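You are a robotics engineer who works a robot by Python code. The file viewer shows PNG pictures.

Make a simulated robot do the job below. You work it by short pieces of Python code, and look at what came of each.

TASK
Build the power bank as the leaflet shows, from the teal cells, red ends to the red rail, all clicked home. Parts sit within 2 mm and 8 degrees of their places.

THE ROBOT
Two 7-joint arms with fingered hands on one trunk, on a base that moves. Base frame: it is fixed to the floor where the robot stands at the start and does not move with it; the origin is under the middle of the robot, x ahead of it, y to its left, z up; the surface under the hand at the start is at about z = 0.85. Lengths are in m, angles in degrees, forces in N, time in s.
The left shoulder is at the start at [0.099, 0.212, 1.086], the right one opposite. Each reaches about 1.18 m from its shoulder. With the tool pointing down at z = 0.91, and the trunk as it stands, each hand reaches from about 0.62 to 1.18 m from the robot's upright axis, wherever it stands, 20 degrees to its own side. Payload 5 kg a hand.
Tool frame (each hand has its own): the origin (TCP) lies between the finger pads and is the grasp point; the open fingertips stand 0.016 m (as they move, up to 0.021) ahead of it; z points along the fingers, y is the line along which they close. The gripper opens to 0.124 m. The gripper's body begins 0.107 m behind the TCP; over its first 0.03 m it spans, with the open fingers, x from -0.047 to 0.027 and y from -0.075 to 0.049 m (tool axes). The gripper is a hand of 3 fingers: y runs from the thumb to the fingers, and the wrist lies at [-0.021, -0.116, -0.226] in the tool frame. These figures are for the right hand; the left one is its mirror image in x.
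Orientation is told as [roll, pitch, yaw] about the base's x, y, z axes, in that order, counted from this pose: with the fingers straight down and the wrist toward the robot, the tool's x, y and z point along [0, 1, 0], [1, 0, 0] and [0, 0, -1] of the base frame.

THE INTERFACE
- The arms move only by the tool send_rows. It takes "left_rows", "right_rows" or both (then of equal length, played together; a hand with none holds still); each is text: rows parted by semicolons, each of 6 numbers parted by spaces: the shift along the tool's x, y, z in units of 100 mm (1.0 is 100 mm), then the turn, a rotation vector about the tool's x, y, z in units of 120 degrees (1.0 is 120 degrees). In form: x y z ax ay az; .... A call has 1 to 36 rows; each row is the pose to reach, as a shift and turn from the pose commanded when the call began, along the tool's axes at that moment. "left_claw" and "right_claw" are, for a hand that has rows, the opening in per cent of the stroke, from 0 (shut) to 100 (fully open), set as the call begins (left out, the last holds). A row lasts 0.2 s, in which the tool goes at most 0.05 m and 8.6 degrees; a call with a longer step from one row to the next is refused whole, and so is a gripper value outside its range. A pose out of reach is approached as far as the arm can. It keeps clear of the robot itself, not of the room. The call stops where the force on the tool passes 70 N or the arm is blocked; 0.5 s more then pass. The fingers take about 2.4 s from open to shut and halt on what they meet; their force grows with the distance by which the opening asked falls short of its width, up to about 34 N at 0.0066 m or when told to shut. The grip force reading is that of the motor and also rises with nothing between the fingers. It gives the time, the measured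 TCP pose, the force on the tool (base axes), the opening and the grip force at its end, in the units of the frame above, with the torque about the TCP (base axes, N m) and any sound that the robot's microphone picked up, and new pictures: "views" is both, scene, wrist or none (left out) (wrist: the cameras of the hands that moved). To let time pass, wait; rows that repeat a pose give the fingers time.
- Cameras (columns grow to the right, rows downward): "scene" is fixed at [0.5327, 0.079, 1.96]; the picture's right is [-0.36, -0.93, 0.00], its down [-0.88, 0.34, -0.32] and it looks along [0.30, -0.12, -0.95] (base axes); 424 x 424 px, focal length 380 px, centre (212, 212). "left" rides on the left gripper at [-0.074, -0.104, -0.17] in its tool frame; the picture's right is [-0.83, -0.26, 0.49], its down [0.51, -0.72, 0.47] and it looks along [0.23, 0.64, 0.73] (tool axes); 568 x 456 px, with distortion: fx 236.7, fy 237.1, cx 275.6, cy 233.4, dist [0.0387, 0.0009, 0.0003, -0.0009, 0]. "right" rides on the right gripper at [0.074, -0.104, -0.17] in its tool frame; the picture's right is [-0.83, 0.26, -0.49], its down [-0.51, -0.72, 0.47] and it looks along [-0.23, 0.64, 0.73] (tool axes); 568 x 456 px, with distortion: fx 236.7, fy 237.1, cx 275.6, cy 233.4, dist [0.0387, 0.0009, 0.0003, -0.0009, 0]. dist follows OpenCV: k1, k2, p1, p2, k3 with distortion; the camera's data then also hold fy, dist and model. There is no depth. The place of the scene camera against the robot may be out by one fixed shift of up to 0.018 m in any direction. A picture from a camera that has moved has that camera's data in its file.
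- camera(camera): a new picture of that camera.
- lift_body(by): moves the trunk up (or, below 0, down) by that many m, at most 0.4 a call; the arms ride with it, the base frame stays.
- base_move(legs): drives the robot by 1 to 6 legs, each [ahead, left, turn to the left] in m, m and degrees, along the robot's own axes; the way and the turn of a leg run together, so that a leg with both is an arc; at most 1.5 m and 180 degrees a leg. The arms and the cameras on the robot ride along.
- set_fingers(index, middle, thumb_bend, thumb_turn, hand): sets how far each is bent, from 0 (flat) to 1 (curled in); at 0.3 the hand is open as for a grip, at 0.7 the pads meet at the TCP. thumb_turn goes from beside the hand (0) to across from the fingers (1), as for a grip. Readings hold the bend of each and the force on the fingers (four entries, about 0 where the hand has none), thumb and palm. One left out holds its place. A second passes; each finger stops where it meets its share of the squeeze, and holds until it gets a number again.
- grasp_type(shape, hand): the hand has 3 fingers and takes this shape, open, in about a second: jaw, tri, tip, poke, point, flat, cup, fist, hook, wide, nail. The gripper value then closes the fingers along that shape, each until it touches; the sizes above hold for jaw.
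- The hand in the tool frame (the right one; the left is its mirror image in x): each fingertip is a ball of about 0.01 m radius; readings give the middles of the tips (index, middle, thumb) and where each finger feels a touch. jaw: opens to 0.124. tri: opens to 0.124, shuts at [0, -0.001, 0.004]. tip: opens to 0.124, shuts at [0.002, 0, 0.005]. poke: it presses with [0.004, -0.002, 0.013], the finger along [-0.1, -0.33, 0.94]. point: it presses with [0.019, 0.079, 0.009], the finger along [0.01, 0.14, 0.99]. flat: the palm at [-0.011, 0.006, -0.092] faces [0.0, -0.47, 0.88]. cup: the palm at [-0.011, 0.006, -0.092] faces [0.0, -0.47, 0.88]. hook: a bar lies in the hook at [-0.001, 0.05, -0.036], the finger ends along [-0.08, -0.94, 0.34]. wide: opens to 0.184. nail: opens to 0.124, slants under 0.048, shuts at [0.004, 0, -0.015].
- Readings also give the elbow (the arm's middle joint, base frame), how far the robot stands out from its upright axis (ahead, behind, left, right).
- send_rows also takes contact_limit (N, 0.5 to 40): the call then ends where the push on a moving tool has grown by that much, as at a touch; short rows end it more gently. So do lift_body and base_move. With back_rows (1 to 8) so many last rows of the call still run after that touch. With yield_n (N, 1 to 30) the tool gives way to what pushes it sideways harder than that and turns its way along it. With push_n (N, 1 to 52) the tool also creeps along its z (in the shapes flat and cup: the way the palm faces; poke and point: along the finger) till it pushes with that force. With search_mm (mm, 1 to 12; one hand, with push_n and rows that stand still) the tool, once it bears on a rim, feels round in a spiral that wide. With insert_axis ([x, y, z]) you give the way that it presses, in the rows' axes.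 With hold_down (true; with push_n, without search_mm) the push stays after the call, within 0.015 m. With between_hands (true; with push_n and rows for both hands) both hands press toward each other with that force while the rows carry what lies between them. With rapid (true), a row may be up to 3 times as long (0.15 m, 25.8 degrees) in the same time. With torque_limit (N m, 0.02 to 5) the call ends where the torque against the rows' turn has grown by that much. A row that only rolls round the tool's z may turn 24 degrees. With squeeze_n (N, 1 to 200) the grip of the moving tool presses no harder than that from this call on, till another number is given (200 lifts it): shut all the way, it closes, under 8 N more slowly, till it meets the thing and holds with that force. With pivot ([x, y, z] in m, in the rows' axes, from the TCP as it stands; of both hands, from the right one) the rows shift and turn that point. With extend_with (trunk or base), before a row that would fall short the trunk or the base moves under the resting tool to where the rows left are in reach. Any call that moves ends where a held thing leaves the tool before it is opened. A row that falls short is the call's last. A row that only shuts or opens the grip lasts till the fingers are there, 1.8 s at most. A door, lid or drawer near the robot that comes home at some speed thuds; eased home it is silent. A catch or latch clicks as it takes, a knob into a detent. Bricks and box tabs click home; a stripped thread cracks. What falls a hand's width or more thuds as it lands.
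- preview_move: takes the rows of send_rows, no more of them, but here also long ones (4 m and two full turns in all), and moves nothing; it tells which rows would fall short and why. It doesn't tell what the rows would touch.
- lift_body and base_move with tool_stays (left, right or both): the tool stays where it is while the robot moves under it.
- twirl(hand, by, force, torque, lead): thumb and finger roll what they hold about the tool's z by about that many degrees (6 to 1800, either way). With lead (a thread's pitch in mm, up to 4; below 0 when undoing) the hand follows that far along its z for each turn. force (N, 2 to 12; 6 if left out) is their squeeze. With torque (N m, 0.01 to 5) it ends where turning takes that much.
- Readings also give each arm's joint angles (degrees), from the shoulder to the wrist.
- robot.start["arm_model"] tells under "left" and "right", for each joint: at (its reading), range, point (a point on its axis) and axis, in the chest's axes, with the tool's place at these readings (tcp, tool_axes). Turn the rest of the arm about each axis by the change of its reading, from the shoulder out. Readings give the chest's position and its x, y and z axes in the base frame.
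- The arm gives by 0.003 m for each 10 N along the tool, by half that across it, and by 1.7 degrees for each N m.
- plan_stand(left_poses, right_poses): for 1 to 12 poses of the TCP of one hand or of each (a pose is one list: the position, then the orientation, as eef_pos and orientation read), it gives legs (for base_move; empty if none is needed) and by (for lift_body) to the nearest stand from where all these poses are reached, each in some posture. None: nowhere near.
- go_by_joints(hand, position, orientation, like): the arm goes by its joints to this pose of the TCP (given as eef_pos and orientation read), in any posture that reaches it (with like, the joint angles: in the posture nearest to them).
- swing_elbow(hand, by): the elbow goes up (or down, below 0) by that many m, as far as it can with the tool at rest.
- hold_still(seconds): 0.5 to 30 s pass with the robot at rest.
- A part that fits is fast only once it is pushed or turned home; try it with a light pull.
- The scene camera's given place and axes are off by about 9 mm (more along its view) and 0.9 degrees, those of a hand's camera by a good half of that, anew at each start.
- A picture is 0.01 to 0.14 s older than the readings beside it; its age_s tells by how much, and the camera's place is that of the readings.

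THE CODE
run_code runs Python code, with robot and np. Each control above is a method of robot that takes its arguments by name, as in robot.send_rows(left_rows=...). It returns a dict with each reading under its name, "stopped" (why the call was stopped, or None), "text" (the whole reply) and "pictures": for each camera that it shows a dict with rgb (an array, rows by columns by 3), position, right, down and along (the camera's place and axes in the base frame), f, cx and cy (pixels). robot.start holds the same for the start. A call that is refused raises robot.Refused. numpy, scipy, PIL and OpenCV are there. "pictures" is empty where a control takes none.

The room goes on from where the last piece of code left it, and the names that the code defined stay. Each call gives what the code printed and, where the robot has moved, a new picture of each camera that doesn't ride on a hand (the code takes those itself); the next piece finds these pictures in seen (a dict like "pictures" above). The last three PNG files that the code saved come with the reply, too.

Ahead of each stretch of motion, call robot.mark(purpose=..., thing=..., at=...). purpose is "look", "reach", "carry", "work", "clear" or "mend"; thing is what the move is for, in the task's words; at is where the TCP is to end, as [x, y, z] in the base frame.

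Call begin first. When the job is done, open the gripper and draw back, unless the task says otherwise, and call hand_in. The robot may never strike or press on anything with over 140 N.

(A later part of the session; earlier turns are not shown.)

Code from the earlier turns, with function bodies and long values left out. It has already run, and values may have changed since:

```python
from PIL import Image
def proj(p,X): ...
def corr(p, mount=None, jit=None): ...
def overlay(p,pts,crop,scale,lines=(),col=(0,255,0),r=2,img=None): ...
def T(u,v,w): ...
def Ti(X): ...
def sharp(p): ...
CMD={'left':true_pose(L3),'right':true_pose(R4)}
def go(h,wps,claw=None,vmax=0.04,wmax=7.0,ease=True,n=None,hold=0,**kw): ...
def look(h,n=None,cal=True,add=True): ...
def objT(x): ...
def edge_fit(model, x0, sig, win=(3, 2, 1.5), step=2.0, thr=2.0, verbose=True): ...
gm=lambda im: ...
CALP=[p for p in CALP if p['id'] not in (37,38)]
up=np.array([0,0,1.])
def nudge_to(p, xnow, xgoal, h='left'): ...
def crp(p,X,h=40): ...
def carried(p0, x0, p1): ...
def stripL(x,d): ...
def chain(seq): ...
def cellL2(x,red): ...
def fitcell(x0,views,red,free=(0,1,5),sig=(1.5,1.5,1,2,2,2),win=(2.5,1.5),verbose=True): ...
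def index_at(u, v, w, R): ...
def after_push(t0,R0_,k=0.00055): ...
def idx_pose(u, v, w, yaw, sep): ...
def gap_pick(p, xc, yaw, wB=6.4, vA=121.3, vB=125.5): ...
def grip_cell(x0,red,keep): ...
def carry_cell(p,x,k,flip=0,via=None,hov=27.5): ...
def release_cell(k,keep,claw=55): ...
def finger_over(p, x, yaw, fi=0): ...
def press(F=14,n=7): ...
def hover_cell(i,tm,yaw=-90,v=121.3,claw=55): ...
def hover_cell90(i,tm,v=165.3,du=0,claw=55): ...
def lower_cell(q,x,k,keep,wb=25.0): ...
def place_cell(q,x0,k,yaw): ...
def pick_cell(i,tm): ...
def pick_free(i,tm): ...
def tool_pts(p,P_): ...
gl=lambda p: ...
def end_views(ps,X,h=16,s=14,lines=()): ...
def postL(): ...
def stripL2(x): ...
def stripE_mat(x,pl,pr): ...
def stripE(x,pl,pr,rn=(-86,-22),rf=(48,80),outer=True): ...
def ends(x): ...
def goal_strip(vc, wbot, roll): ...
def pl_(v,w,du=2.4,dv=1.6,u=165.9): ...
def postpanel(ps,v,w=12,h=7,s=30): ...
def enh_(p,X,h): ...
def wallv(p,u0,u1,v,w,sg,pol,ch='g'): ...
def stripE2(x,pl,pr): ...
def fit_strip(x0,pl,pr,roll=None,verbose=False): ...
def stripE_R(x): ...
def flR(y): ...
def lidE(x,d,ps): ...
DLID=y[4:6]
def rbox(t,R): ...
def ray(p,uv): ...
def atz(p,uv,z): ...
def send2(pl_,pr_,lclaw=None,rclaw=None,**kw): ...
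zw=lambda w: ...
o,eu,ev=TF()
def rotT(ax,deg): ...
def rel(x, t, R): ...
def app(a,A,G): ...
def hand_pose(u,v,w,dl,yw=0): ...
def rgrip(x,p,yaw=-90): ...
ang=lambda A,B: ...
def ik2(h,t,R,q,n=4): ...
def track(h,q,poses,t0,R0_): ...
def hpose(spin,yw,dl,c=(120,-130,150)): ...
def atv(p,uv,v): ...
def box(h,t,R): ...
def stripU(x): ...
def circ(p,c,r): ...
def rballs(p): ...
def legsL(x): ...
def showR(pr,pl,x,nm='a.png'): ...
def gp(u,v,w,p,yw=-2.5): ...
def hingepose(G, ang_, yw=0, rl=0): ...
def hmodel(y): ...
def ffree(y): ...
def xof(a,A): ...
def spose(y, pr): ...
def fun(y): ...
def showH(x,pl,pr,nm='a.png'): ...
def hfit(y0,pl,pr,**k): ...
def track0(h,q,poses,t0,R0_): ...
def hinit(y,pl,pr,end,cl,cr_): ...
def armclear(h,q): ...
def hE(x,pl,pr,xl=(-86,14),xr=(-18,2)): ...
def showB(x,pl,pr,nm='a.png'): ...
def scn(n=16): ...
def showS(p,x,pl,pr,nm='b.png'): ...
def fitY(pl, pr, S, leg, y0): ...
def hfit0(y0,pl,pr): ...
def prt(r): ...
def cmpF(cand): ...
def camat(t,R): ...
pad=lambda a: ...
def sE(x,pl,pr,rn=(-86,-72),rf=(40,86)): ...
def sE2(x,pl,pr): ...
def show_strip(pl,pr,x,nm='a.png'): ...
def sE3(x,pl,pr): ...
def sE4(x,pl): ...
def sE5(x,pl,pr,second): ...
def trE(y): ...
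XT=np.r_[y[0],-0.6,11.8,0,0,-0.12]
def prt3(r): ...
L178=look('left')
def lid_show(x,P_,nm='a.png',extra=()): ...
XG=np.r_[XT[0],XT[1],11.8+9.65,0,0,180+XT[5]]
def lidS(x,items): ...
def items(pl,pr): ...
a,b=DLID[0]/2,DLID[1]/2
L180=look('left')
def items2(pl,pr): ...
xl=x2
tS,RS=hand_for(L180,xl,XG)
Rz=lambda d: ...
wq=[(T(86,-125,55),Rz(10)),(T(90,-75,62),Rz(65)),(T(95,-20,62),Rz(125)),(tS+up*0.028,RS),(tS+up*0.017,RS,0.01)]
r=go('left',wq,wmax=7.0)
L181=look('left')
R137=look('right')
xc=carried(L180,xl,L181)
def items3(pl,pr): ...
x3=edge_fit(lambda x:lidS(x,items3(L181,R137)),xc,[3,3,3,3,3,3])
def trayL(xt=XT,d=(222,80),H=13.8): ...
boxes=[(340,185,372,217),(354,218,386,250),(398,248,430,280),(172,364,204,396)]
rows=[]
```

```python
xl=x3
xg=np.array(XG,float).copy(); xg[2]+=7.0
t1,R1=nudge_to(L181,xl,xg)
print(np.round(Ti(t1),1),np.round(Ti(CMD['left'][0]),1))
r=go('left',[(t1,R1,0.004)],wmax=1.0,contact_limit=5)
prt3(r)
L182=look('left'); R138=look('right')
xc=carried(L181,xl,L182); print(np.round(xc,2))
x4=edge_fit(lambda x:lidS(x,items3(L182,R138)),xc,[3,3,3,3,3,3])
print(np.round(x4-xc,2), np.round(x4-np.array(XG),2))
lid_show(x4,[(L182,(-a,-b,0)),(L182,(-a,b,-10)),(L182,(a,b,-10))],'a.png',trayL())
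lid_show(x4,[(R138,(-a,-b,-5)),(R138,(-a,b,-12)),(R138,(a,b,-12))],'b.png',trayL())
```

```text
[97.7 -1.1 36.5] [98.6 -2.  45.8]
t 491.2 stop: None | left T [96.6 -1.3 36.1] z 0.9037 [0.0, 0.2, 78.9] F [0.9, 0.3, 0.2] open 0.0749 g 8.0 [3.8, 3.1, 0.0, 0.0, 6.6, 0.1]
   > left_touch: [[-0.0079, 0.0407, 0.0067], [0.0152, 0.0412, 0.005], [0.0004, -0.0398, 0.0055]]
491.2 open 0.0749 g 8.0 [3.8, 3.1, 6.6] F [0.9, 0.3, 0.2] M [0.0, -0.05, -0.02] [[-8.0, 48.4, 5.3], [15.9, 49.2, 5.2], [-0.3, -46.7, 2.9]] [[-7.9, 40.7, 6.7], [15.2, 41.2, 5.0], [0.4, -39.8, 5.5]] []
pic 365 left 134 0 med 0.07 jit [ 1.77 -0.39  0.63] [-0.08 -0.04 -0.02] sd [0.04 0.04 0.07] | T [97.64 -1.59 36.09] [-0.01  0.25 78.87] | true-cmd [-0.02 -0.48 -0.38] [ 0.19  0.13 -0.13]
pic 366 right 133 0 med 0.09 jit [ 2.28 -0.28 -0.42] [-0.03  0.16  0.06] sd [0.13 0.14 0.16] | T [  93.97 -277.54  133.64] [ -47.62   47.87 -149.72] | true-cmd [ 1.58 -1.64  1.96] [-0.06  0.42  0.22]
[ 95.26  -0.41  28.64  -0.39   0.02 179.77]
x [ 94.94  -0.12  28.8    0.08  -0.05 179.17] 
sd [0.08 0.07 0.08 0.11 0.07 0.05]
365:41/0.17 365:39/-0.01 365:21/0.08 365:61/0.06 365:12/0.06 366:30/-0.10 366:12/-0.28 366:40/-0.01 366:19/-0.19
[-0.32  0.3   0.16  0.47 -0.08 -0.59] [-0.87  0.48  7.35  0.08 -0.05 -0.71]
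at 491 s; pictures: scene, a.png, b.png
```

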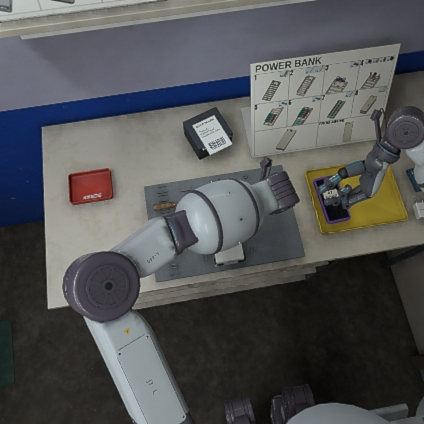

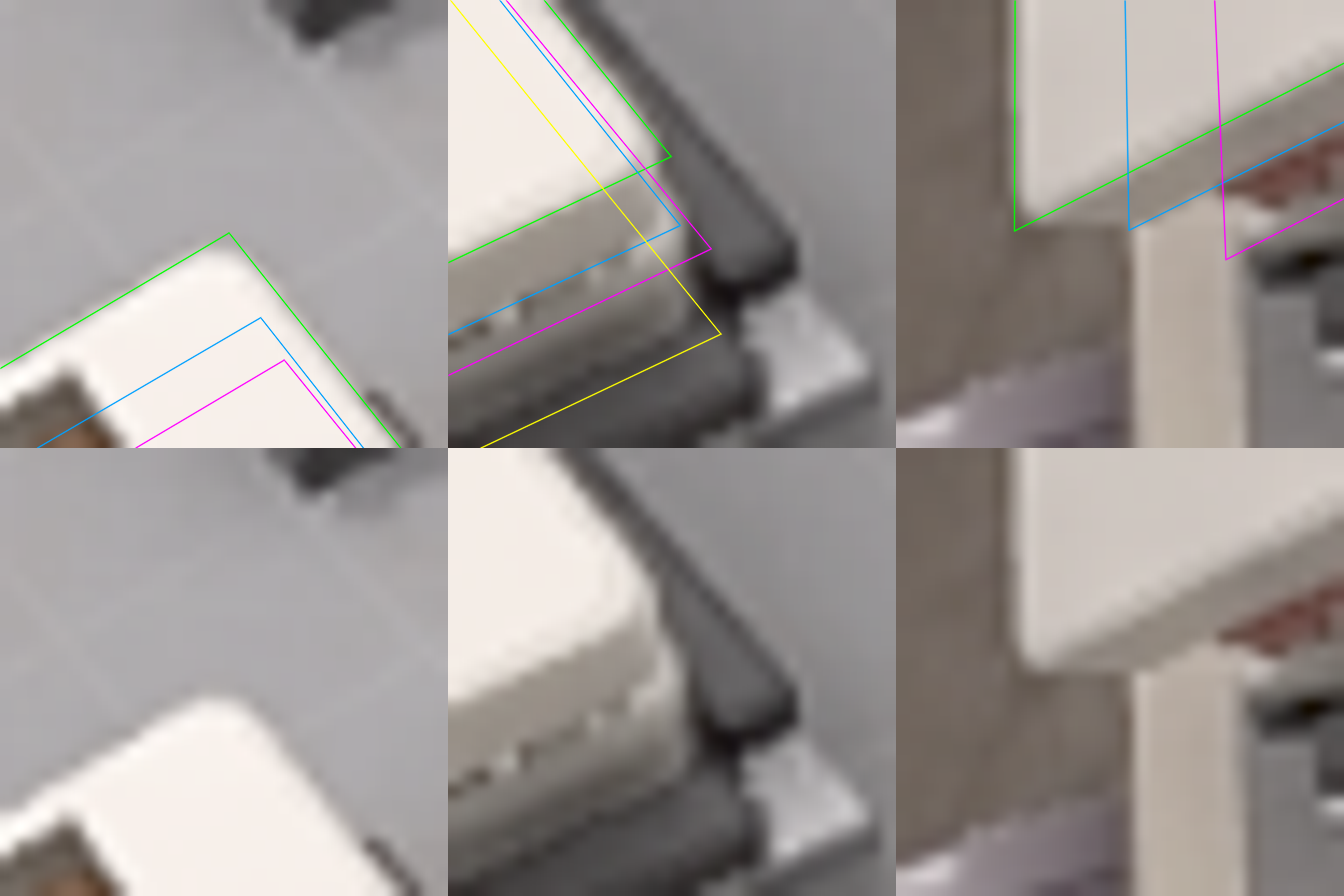

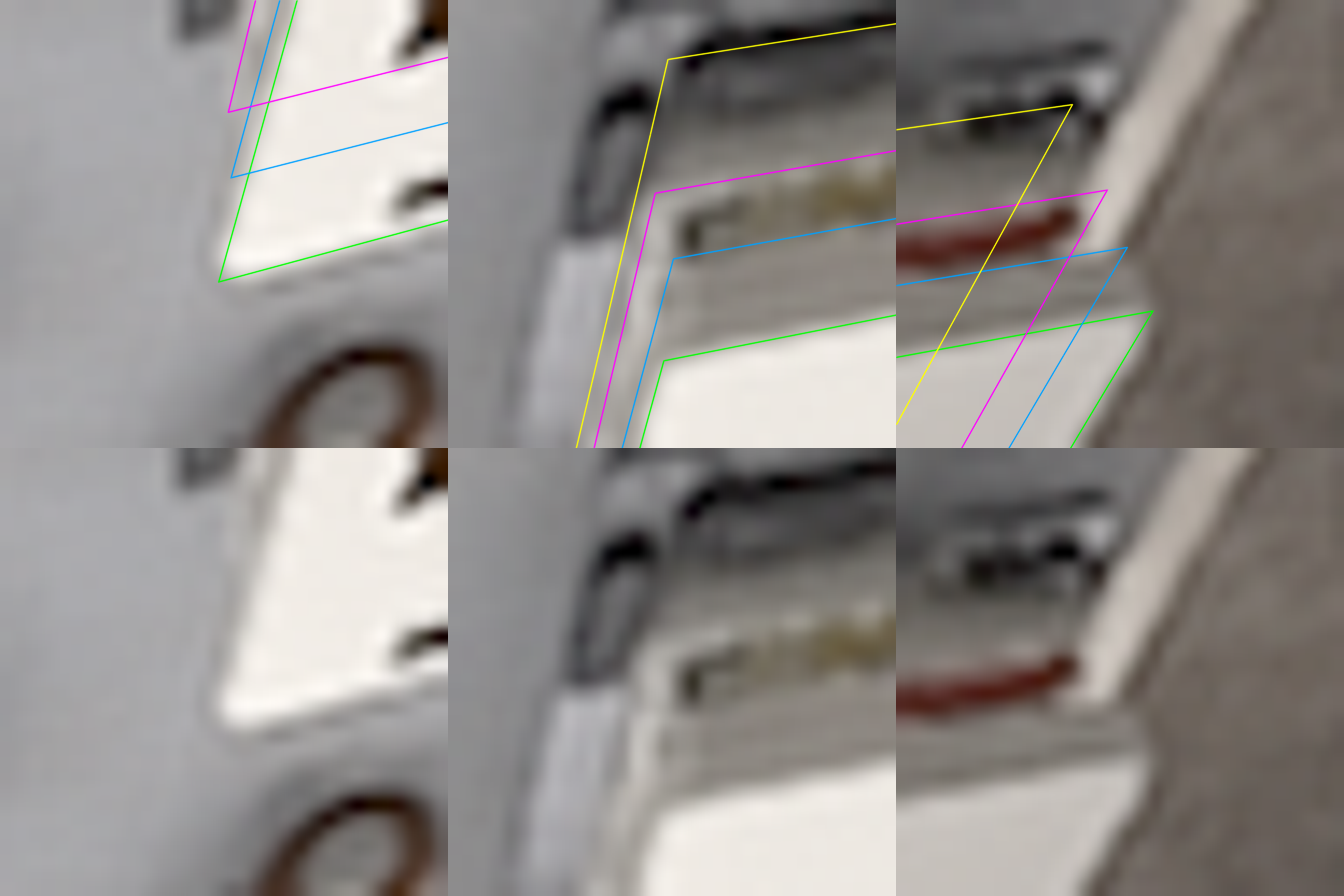

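```python
xl=x4
xg=np.array(XG,float).copy(); xg[2]+=4.9; xg[5]-=0.12
t1,R1=nudge_to(L182,xl,xg)
print(np.round(Ti(t1),1),np.round(Ti(CMD['left'][0]),1))
r=go('left',[(t1,R1,0.002)],wmax=0.5,contact_limit=5)
prt3(r)
L183=look('left'); R139=look('right')
xc=carried(L182,xl,L183); print(np.round(xc,2))
x5=edge_fit(lambda x:lidS(x,items3(L183,R139)),xc,[3,3,3,3,3,3])
print(np.round(x5-xc,2), np.round(x5-np.array(XG),2))
lid_show(x5,[(L183,(-a,-b,0)),(L183,(-a,b,-10)),(L183,(a,b,-10))],'a.png',trayL())
lid_show(x5,[(R139,(-a,-b,-5)),(R139,(-a,b,-12)),(R139,(a,b,-12))],'b.png',trayL())
```

```text
[98.5 -1.6 34. ] [97.7 -1.1 36.5]
t 492.1 stop: None | left T [98.3 -2.8 33.6] z 0.9012 [0.0, 0.3, 79.4] F [0.1, 1.4, -0.3] open 0.075 g 8.0 [3.9, 3.2, 0.0, 0.1, 6.7, 0.1]
   > left_touch: [[-0.0078, 0.0407, 0.0057], [0.0161, 0.041, 0.0061], [0.0001, -0.0393, 0.0061]]
492.1 open 0.075 g 8.0 [3.9, 3.2, 6.7] F [0.1, 1.4, -0.3] M [0.01, -0.02, -0.04] [[-8.0, 48.4, 5.3], [15.9, 49.2, 5.2], [-0.3, -46.7, 2.9]] [[-7.8, 40.7, 5.7], [16.1, 41.0, 6.1], [0.1, -39.3, 6.1]] []
pic 367 left 131 0 med 0.08 jit [ 0.98 -0.28 -0.29] [-0.05 -0.08 -0.  ] sd [0.04 0.03 0.07] | T [98.71 -1.97 33.01] [-0.04  0.25 79.39] | true-cmd [ 0.17 -0.4  -1.01] [ 0.11  0.17 -0.2 ]
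pic 368 right 141 0 med 0.10 jit [ 2.26 -0.16 -0.29] [-0.08  0.14  0.06] sd [0.12 0.14 0.16] | T [  93.99 -277.42  133.77] [ -47.54   47.86 -149.66] | true-cmd [ 1.59 -1.52  2.09] [-0.11  0.4   0.21]
[ 95.99  -0.52  25.72   0.08  -0.03 179.69]
x [ 96.04  -0.55  25.59  -0.19   0.41 179.81] 
sd [0.08 0.07 0.08 0.11 0.07 0.05]
367:42/0.17 367:39/0.00 367:21/0.03 367:61/0.06 367:12/0.05 368:30/-0.08 368:12/-0.25 368:40/-0.01 368:19/-0.22
[ 0.05 -0.03 -0.13 -0.27  0.43  0.12] [ 0.24  0.05  4.14 -0.19  0.41 -0.07]
at 492 s; pictures: scene, a.png, b.png
```

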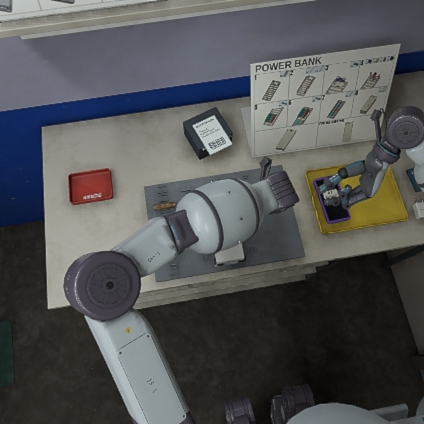

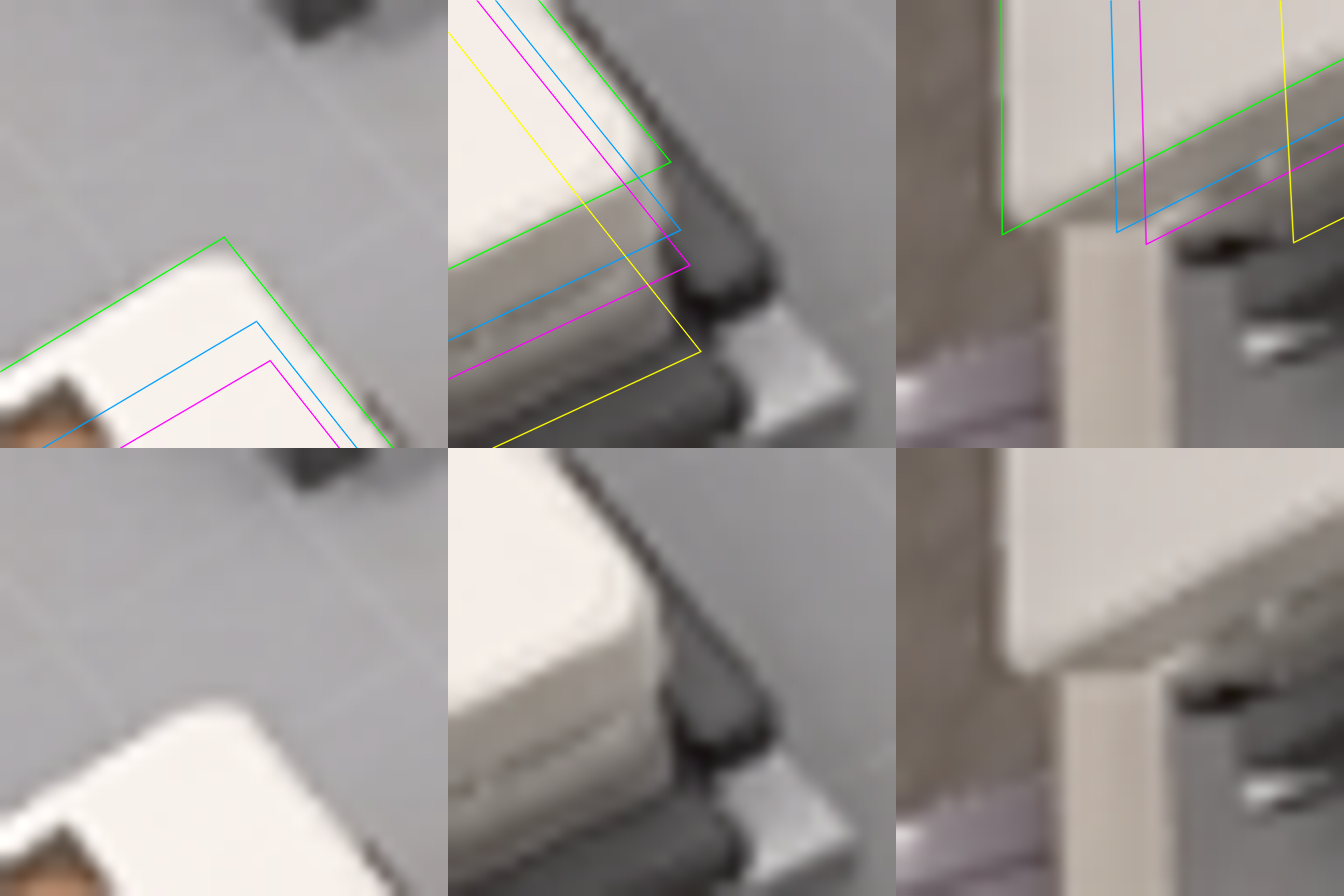

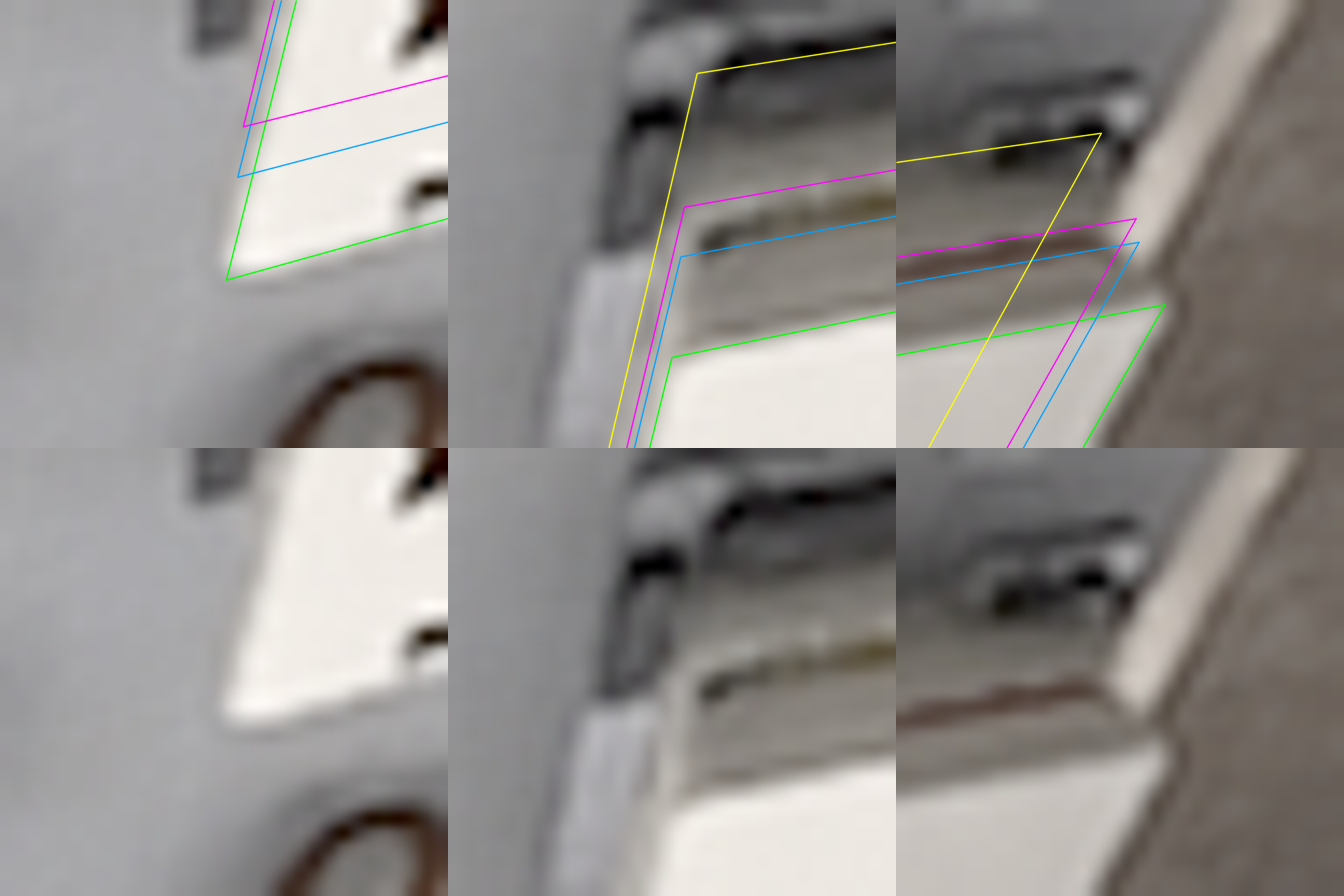

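```python
xl=x5
t0,R0c=CMD['left']
r=go('left',[(t0-up*0.0048-eu*0.0002,R0c,0.0015)],contact_limit=5)
prt3(r)
L184=look('left'); R140=look('right')
xc=carried(L183,xl,L184); print(np.round(xc,2))
x6=edge_fit(lambda x:lidS(x,items3(L184,R140)),xc,[3,3,3,3,3,3])
print(np.round(x6-xc,2), np.round(x6-np.array(XG),2))
lid_show(x6,[(L184,(-a,-b,0)),(L184,(-a,b,-10)),(L184,(a,b,-10))],'a.png',trayL())
lid_show(x6,[(R140,(-a,-b,-5)),(R140,(-a,b,-12)),(R140,(a,b,-12))],'b.png',trayL())
```

```text
t 493.5 stop: None | left T [97.4 -1.6 30. ] z 0.8976 [-0.1, 0.3, 79.4] F [-1.4, 0.6, 4.2] open 0.075 g 7.9 [4.1, 3.3, 0.0, 0.0, 7.2, 0.0]
   > left_touch: [[-0.0085, 0.0416, 0.0046], [0.0151, 0.0405, 0.0058], [-0.0005, -0.039, 0.0059]]
493.5 open 0.075 g 7.9 [4.1, 3.3, 7.2] F [-1.4, 0.6, 4.2] M [0.07, -0.03, -0.01] [[-8.0, 48.4, 5.3], [15.0, 48.6, 3.8], [0.4, -47.4, 3.5]] [[-8.5, 41.6, 4.6], [15.1, 40.5, 5.8], [-0.5, -39.0, 5.9]] []
pic 369 left 134 0 med 0.08 jit [ 1.29 -0.93  1.26] [ 0.04 -0.05 -0.04] sd [0.04 0.03 0.07] | T [98.75 -1.96 30.91] [-0.12  0.18 79.41] | true-cmd [ 0.41 -0.39  1.69] [ 0.16  0.08 -0.18]
pic 370 right 154 0 med 0.12 jit [ 2.35 -0.3  -0.56] [0.02 0.19 0.05] sd [0.11 0.13 0.15] | T [  93.84 -277.45  133.67] [ -47.69   47.87 -149.78] | true-cmd [ 1.45 -1.55  2.  ] [-0.02  0.44  0.21]
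[ 96.1   -0.54  23.49  -0.26   0.49 179.83]
x [ 96.03  -0.69  24.12  -0.54   1.2  179.93] 
sd [0.07 0.07 0.08 0.11 0.07 0.05]
369:42/0.20 369:39/-0.03 369:21/0.09 369:61/0.05 369:12/0.03 370:30/-0.13 370:12/-0.34 370:40/-0.01 370:19/-0.08
[-0.07 -0.15  0.63 -0.29  0.71  0.11] [ 0.23 -0.09  2.67 -0.54  1.2   0.05]
at 494 s; pictures: scene, a.png, b.png
```

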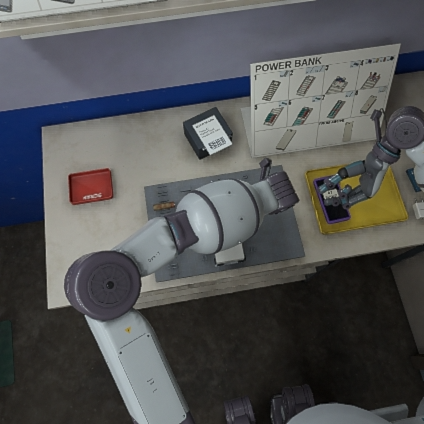

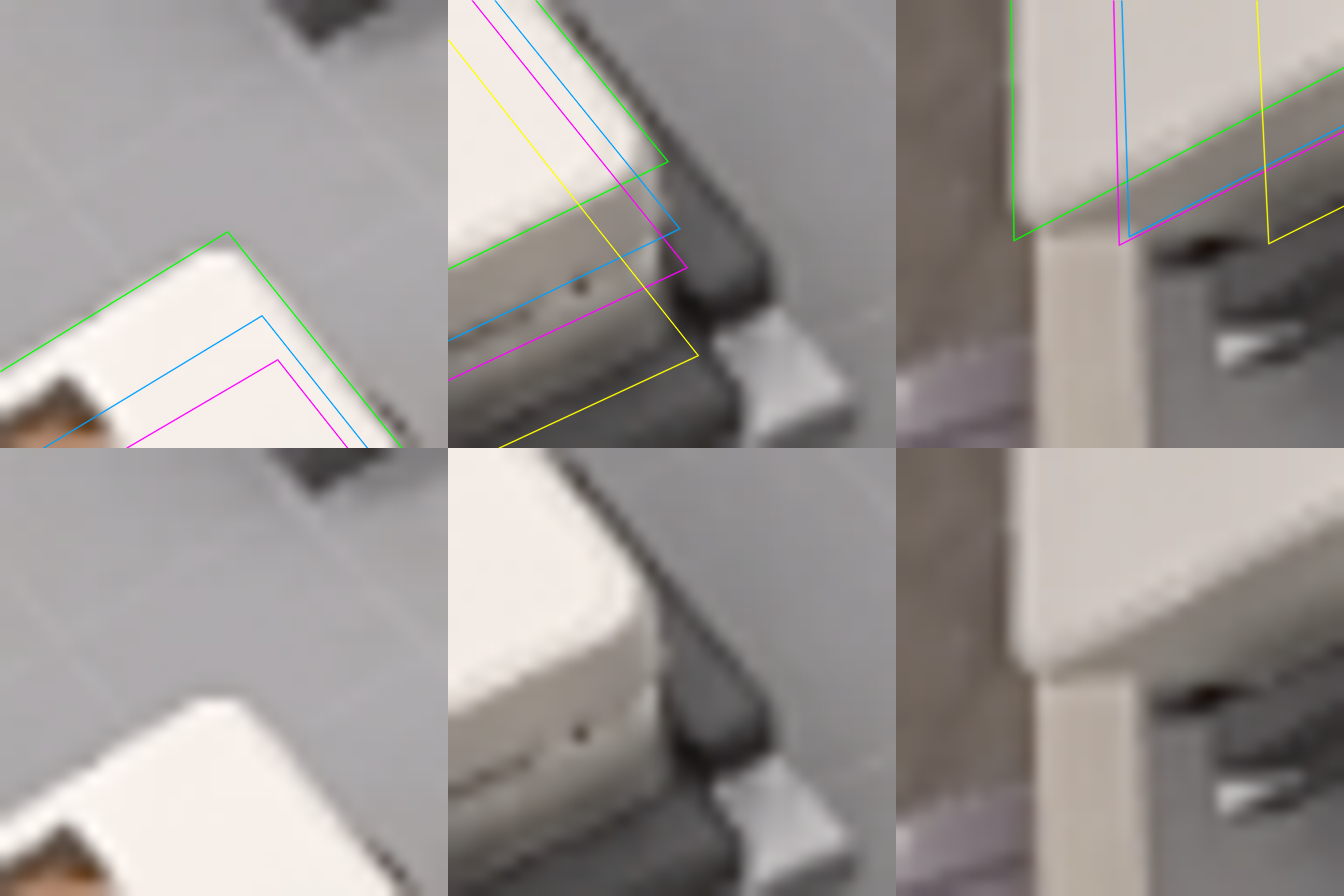

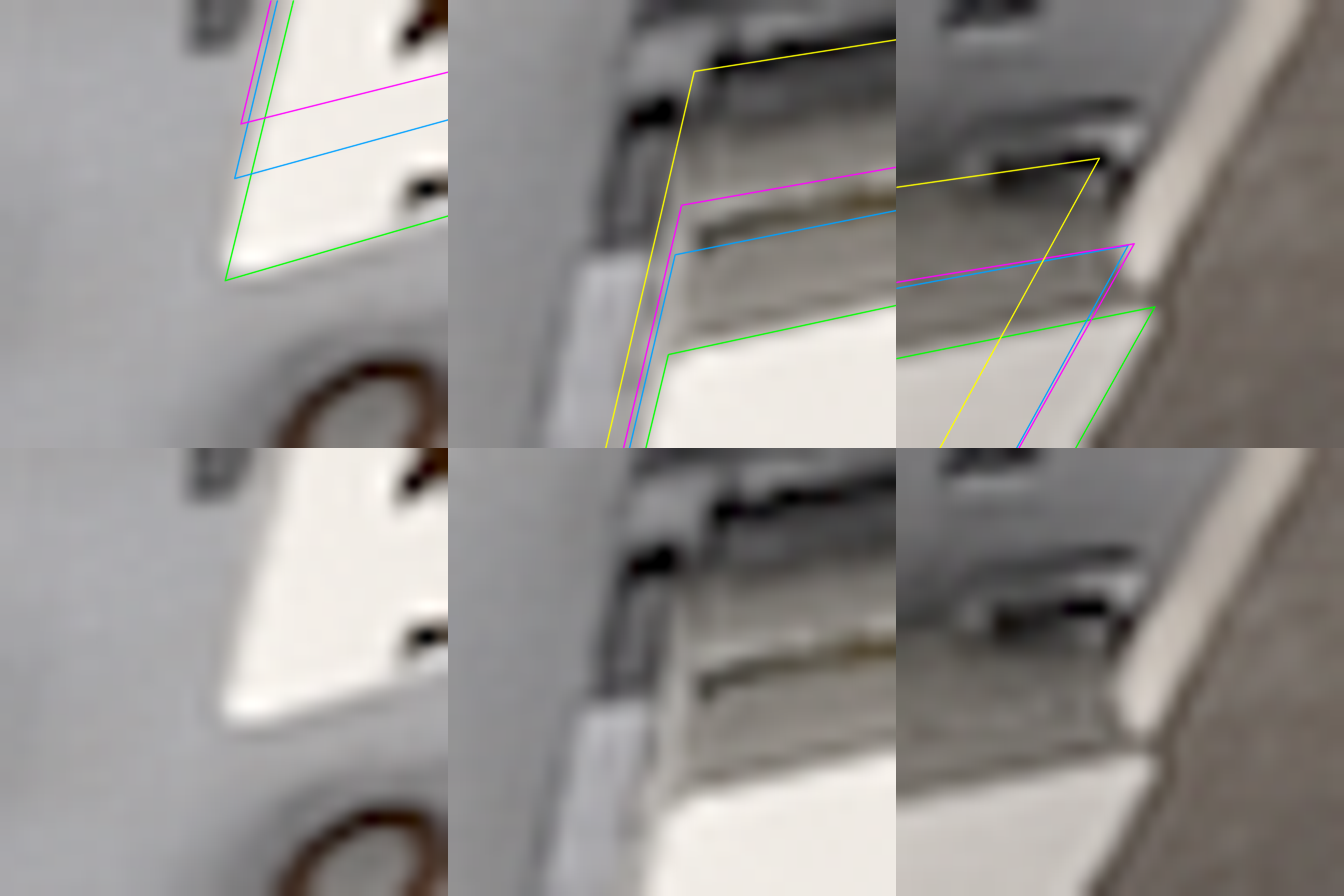

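```python
xl=x6
Image.fromarray(overlay(corr(L184),[],(290,180,450,340),7,[],img=gm(sharp(L184)))).save('a.png')
Image.fromarray(overlay(corr(R140),[],(70,310,260,420),7,[],img=gm(sharp(R140)))).save('b.png')
for n in ['L170','L171','L172','L173','L174','L175','L176','L177']:
    p=globals()[n]; q=corr(p)
    print(n,np.round(Ti(q['position']) if 'position' in q else 0,0),np.round(proj(q,T(190,0,12)),0))
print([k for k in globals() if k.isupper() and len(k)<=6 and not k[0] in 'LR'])
```

```text
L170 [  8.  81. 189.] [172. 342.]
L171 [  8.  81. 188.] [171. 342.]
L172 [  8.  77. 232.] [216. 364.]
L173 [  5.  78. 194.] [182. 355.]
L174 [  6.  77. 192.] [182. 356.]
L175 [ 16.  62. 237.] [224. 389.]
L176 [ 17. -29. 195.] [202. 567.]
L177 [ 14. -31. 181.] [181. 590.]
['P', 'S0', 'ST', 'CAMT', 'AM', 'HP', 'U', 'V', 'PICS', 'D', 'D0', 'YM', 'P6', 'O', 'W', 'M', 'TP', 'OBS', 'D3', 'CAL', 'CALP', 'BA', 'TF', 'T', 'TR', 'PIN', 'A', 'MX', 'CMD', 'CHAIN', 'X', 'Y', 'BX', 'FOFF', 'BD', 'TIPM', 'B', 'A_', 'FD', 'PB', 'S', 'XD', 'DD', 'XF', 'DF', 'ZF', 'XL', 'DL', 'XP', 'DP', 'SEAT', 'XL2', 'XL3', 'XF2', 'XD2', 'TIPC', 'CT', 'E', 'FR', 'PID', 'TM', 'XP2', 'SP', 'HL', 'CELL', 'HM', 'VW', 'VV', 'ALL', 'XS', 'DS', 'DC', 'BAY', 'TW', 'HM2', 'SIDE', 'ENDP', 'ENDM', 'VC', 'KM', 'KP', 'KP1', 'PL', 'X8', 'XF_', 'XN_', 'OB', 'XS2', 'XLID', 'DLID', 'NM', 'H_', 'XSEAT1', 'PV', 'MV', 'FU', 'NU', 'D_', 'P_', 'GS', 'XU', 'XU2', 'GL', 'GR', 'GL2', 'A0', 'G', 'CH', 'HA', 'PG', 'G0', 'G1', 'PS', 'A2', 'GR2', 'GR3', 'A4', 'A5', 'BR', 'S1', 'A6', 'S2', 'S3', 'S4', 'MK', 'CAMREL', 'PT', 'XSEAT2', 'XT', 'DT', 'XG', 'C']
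at 494 s; pictures: a.png, b.png
```

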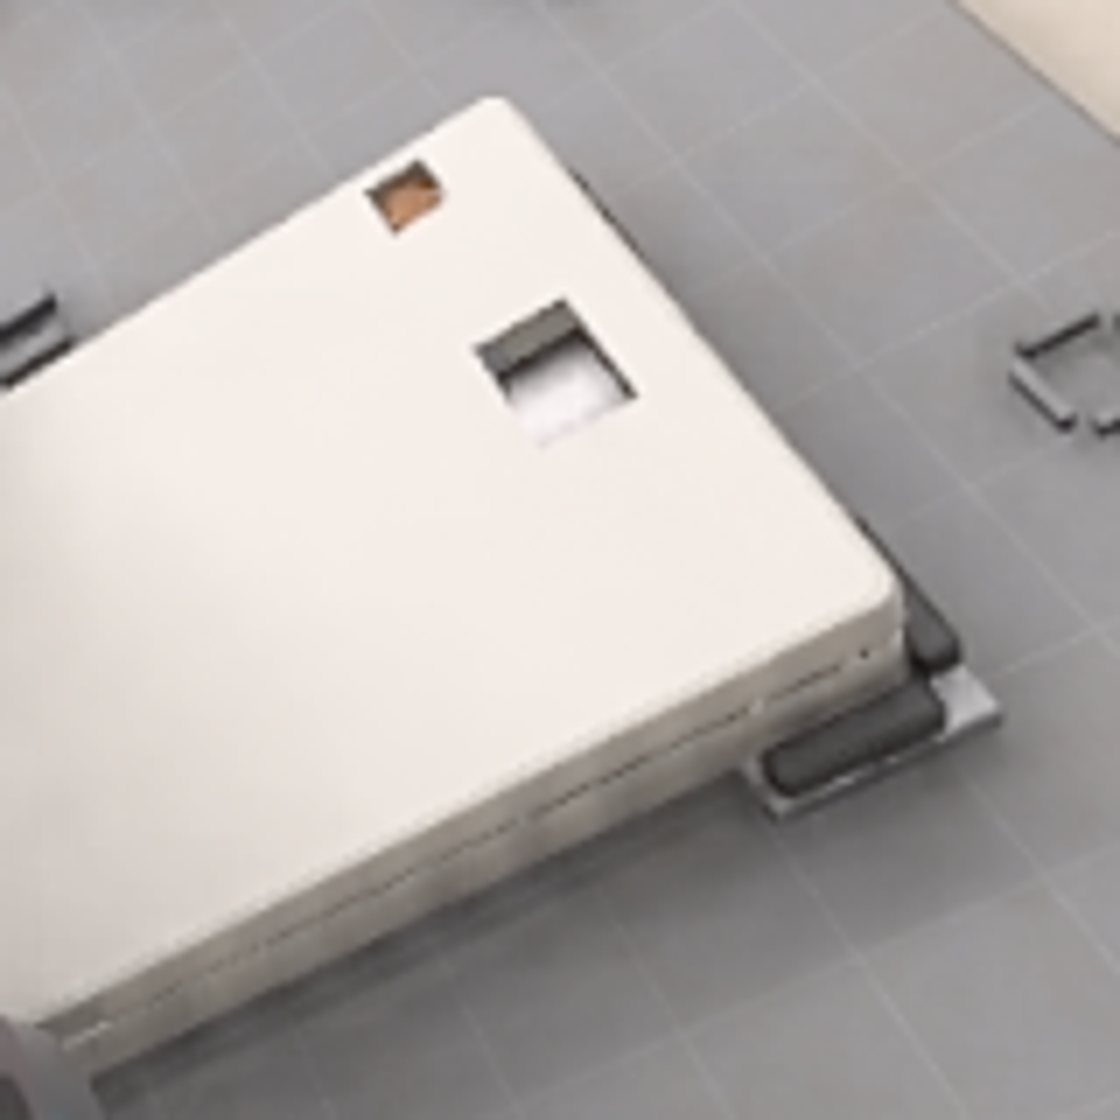

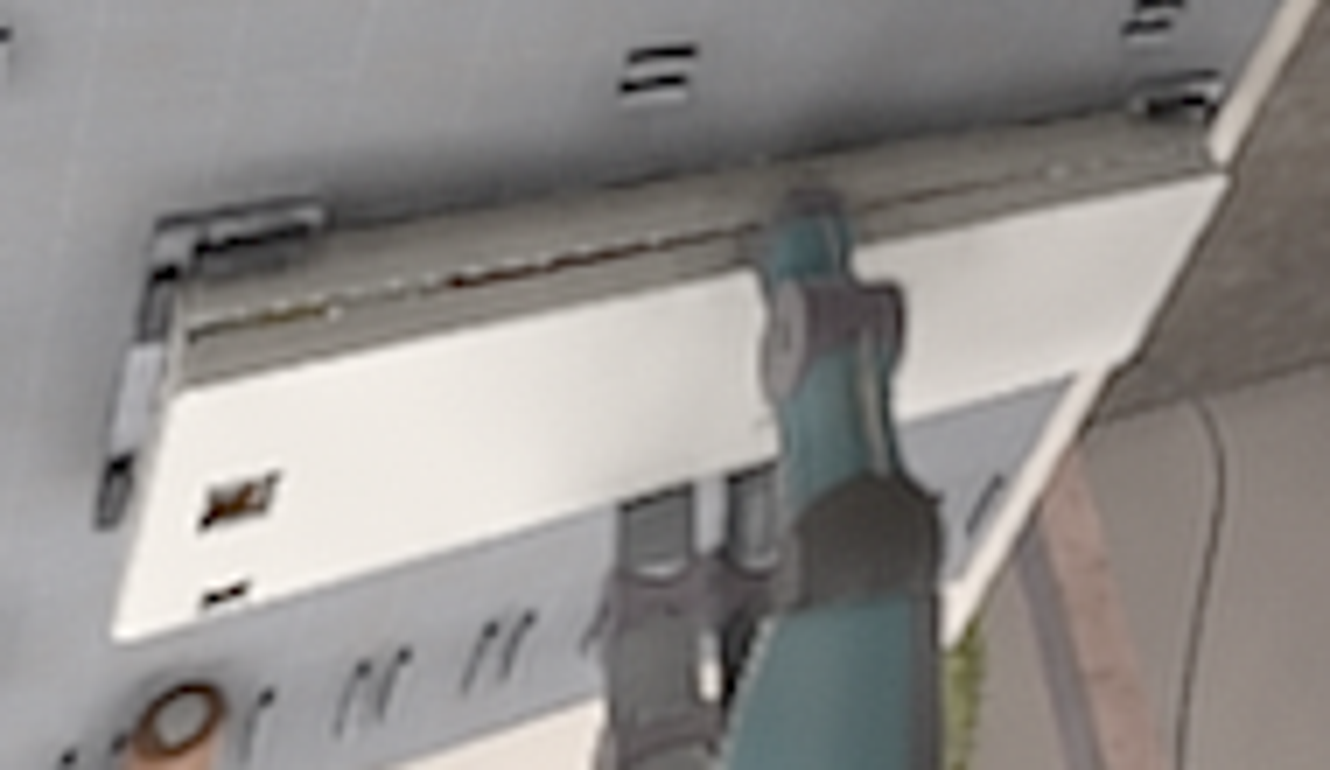

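```python
for k in ['PIN','XP','DP','XP2','SP','SEAT','XD','XD2','DD','XF2','DF','XL3','DL','BD','XT','DT','BAY']:
    print(k,globals()[k] if not callable(globals()[k]) else 'fn')
# pictures with the sharpest view of the far end of the tray
cand=[]
for p in CALP:
    if 'jit' not in p: continue
    q=corr(p); c=proj(q,T(190,20,12)); d=np.linalg.norm(q['position']-T(190,20,12))
    if 30<c[0]<540 and 30<c[1]<430 and (T(190,20,12)-q['position'])@q['along']>0: cand.append((p['id'],p['hand'][0],int(d*1000),np.round(Ti(q['position'])).astype(int).tolist()))
print(cand[-150:])
```

```text
PIN [-0.0043  0.      0.    ]
XP [243.15   -15.85    -8.       0.       0.       0.0978]
DP [ 4.255  16.5     3.4589 22.0954]
XP2 [243.0552 -15.6689  -8.       0.0225  -0.0998   0.    ]
SP [189.8  32.    0.    0.    0.    0. ]
SEAT {'lamp': array([189.75, -32.6 ,   0.  ,   0.  ,   0.  ,   0.  ]), 'pin': array([189.8,  32. ,   0. ,   0. ,   0. ,   0. ]), 'fuse': array([173.5,  -0.4,   0. ,   0. ,   0. ,   0. ]), 'disp': array([191.95,  -0.3 ,   4.85,   0.  ,   0.  ,   0.  ])}
XD [244.7012 -55.6074  -8.       0.       0.     -26.4611]
XD2 [244.0858 -55.7487  -8.       0.       0.     -26.7778]
DD [13.2327 16.6967 13.797 ]
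XF2 [242.0279 -96.3917  -8.       0.       0.       0.3   ]
DF [ 3.6161 10.7468 15.5756]
XL3 [199.0593  65.2338  -7.9879  -0.4777   1.3893 154.0837]
DL [15.7772  8.4695 10.9092]
BD [21.5953 50.0984  1.6    17.5753 13.1488 12.6292  7.4097 10.5855]
XT [95.8062 -0.6    11.8     0.      0.     -0.12  ]
DT [223.2, 80.0]
BAY fn
[(182, 'r', 410, [36, -235, 295]), (183, 'l', 221, [111, 91, 207]), (184, 'r', 410, [36, -235, 295]), (185, 'l', 221, [111, 91, 207]), (186, 'l', 220, [112, 90, 206]), (187, 'r', 410, [36, -235, 295]), (188, 'l', 221, [112, 90, 207]), (189, 'l', 221, [112, 90, 207]), (190, 'r', 410, [36, -235, 295]), (191, 'l', 222, [111, 93, 206]), (192, 'l', 204, [167, 98, 200]), (193, 'r', 410, [36, -235, 295]), (194, 'l', 189, [167, 95, 185]), (195, 'r', 410, [36, -235, 295]), (196, 'l', 189, [167, 95, 184]), (197, 'r', 410, [36, -235, 295]), (198, 'l', 242, [113, 144, 206]), (199, 'r', 410, [36, -235, 295]), (200, 'l', 238, [113, 143, 201]), (201, 'r', 410, [36, -235, 295]), (202, 'l', 235, [113, 143, 197]), (203, 'r', 410, [36, -235, 295]), (204, 'l', 232, [114, 143, 194]), (205, 'l', 232, [114, 144, 193]), (206, 'r', 410, [36, -235, 295]), (207, 'l', 250, [114, 145, 216]), (208, 'r', 411, [36, -235, 295]), (209, 'l', 417, [-90, 264, 201]), (210, 'l', 410, [-91, 264, 185]), (211, 'l', 409, [-91, 263, 184]), (212, 'l', 345, [-78, 101, 214]), (213, 'r', 411, [36, -235, 295]), (214, 'l', 338, [-78, 101, 202]), (215, 'r', 411, [36, -235, 295]), (216, 'l', 338, [-78, 101, 202]), (217, 'r', 411, [36, -235, 295]), (218, 'l', 362, [-79, 149, 218]), (219, 'l', 356, [-80, 153, 204]), (220, 'l', 370, [-7, 268, 204]), (221, 'r', 411, [36, -235, 295]), (222, 'l', 362, [-4, 272, 185]), (223, 'l', 362, [-4, 272, 186]), (224, 'l', 327, [-57, 99, 212]), (225, 'l', 321, [-55, 100,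 204]), (226, 'l', 321, [-55, 100, 204]), (227, 'l', 345, [-55, 147, 220]), (228, 'l', 340, [52, 266, 203]), (229, 'l', 333, [52, 270, 185]), (230, 'r', 411, [36, -235, 295]), (231, 'l', 334, [52, 270, 186]), (232, 'l', 242, [124, -99, 212]), (233, 'r', 410, [36, -235, 295]), (234, 'l', 239, [123, -98, 209]), (235, 'l', 239, [123, -99, 209]), (236, 'l', 230, [119, -50, 220]), (240, 'l', 293, [-10, 101, 212]), (241, 'l', 288, [-11, 99, 203]), (242, 'l', 288, [-11, 99, 204]), (243, 'l', 315, [-11, 147, 220]), (244, 'l', 354, [25, 267, 206]), (245, 'l', 345, [24, 270, 185]), (246, 'l', 345, [24, 270, 185]), (247, 'l', 279, [13, 100, 212]), (248, 'l', 273, [12, 101, 203]), (249, 'l', 274, [11, 101, 204]), (250, 'l', 301, [12, 147, 219]), (251, 'l', 315, [140, 267, 201]), (252, 'l', 309, [138, 271, 185]), (253, 'l', 309, [138, 271, 185]), (254, 'l', 265, [33, 99, 211]), (255, 'l', 259, [34, 99, 204]), (256, 'l', 259, [34, 99, 204]), (257, 'l', 290, [31, 148, 219]), (258, 'l', 313, [164, 265, 205]), (259, 'l', 302, [167, 267, 185]), (260, 'l', 302, [167, 267, 185]), (261, 'l', 253, [56, 101, 211]), (262, 'l', 247, [56, 100, 204]), (263, 'l', 246, [56, 100, 203]), (264, 'l', 278, [54, 147, 219]), (265, 'l', 330, [79, 265, 204]), (266, 'l', 322, [81, 270, 183]), (267, 'l', 322, [81, 270, 183]), (268, 'l', 236, [234, -102, 210]), (269, 'l', 229, [233, -102, 202]), (270, 'l', 229, [233, -102, 202]), (271, 'l', 221, [230, -51, 218]), (272, 'r', 411, [35, -235, 296]), (273, 'l', 211, [229, -48, 209]), (274, 'l', 165, [188, 9, 177]), (275, 'r', 410, [36, -235, 295]), (276, 'l', 154, [191, 10, 166]), (277, 'l', 153, [190, 9, 165]), (278, 'r', 410, [36, -235, 295]), (279, 'l', 276, [0, 109, 191]), (280, 'r', 410, [36, -235, 295]), (281, 'l', 275, [-1, 95, 196]), (282, 'r', 410, [36, -235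, 295]), (283, 'l', 275, [-2, 95, 195]), (284, 'r', 411, [36, -235, 295]), (285, 'l', 275, [-2, 95, 195]), (286, 'r', 411, [36, -235, 296]), (287, 'l', 274, [-1, 95, 193]), (288, 'r', 410, [36, -235, 295]), (289, 'l', 297, [-2, 95, 227]), (302, 'l', 363, [112, 275, 259]), (304, 'l', 362, [113, 275, 258]), (306, 'l', 363, [113, 275, 259]), (309, 'l', 363, [113, 275, 259]), (312, 'l', 363, [113, 275, 259]), (314, 'l', 363, [113, 275, 259]), (315, 'l', 363, [113, 275, 259]), (318, 'r', 363, [225, -334, 83]), (320, 'r', 363, [225, -335, 83]), (322, 'r', 400, [197, -345, 177]), (324, 'r', 383, [207, -334, 159]), (326, 'r', 383, [207, -334, 159]), (328, 'r', 383, [207, -334, 159]), (330, 'r', 383, [207, -334, 159]), (332, 'r', 383, [207, -334, 159]), (334, 'r', 383, [207, -334, 159]), (337, 'l', 278, [-2, 80, 205]), (338, 'r', 482, [231, -400, 246]), (339, 'l', 265, [7, 82, 193]), (340, 'r', 482, [231, -399, 246]), (341, 'l', 262, [7, 81, 191]), (342, 'r', 482, [231, -400, 246]), (343, 'l', 262, [7, 81, 190]), (344, 'r', 482, [231, -399, 246]), (345, 'l', 261, [8, 81, 189]), (346, 'r', 482, [230, -400, 247]), (347, 'l', 260, [8, 81, 188]), (348, 'r', 482, [231, -399, 246]), (349, 'l', 291, [8, 77, 232]), (350, 'r', 482, [231, -399, 246]), (351, 'l', 266, [5, 78, 194]), (352, 'l', 263, [6, 77, 192]), (353, 'r', 481, [231, -399, 246]), (354, 'l', 287, [16, 62, 237]), (355, 'r', 482, [231, -399, 246]), (359, 'r', 482, [231, -400, 246]), (361, 'r', 482, [231, -400, 246]), (363, 'l', 239, [178, -104, 217]), (364, 'r', 482, [231, -400, 246]), (365, 'l', 233, [171, -103, 210]), (366, 'r', 481, [231, -399, 246]), (367, 'l', 230, [173, -103, 207]), (368, 'r', 481, [231, -399, 246]), (369, 'l', 229, [173, -103, 205]), (370, 'r', 481, [231, -399, 246])]
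at 494 s; pictures: none, as the robot has not moved
```

```python
byid={p['id']:p for p in CALP}
def circ(u,v,w,r): 
    th=np.linspace(0,2*np.pi,25); return T(u+r*np.cos(th),v+r*np.sin(th),w+0*th)
ims=[]
for i in (277,273,196):
    p=byid[i]
    ims.append(overlay(corr(p),[],crp(p,T(180,0,10),65),5,[],img=gm(sharp(p))))
print([im.shape for im in ims])
Image.fromarray(np.hstack(ims[:2])).save('a.png')
p=byid[196]; Image.fromarray(overlay(corr(p),[],crp(p,T(180,0,10),65),8,[],img=gm(sharp(p)))).save('b.png')
# hole corners in L184 on the lid's top plane
f=objT(xl)
ims=[]
for p in (L181,L182,L183,L184):
    Ls=[(circ(189.8,32,22.1,3.46),(0,255,0)),(circ(189.8,32,16.5,4.25),(0,160,255))]
    ims.append(np.vstack([overlay(corr(p),[],crp(p,T(189.8,32,25),12),14,L_,img=gm(sharp(p))) for L_ in (Ls,[])]))
Image.fromarray(np.hstack(ims)).save('c.png')
```

```text
[(650, 650, 3), (650, 650, 3), (650, 650, 3)]
at 494 s; pictures: a.png, b.png, c.png
```

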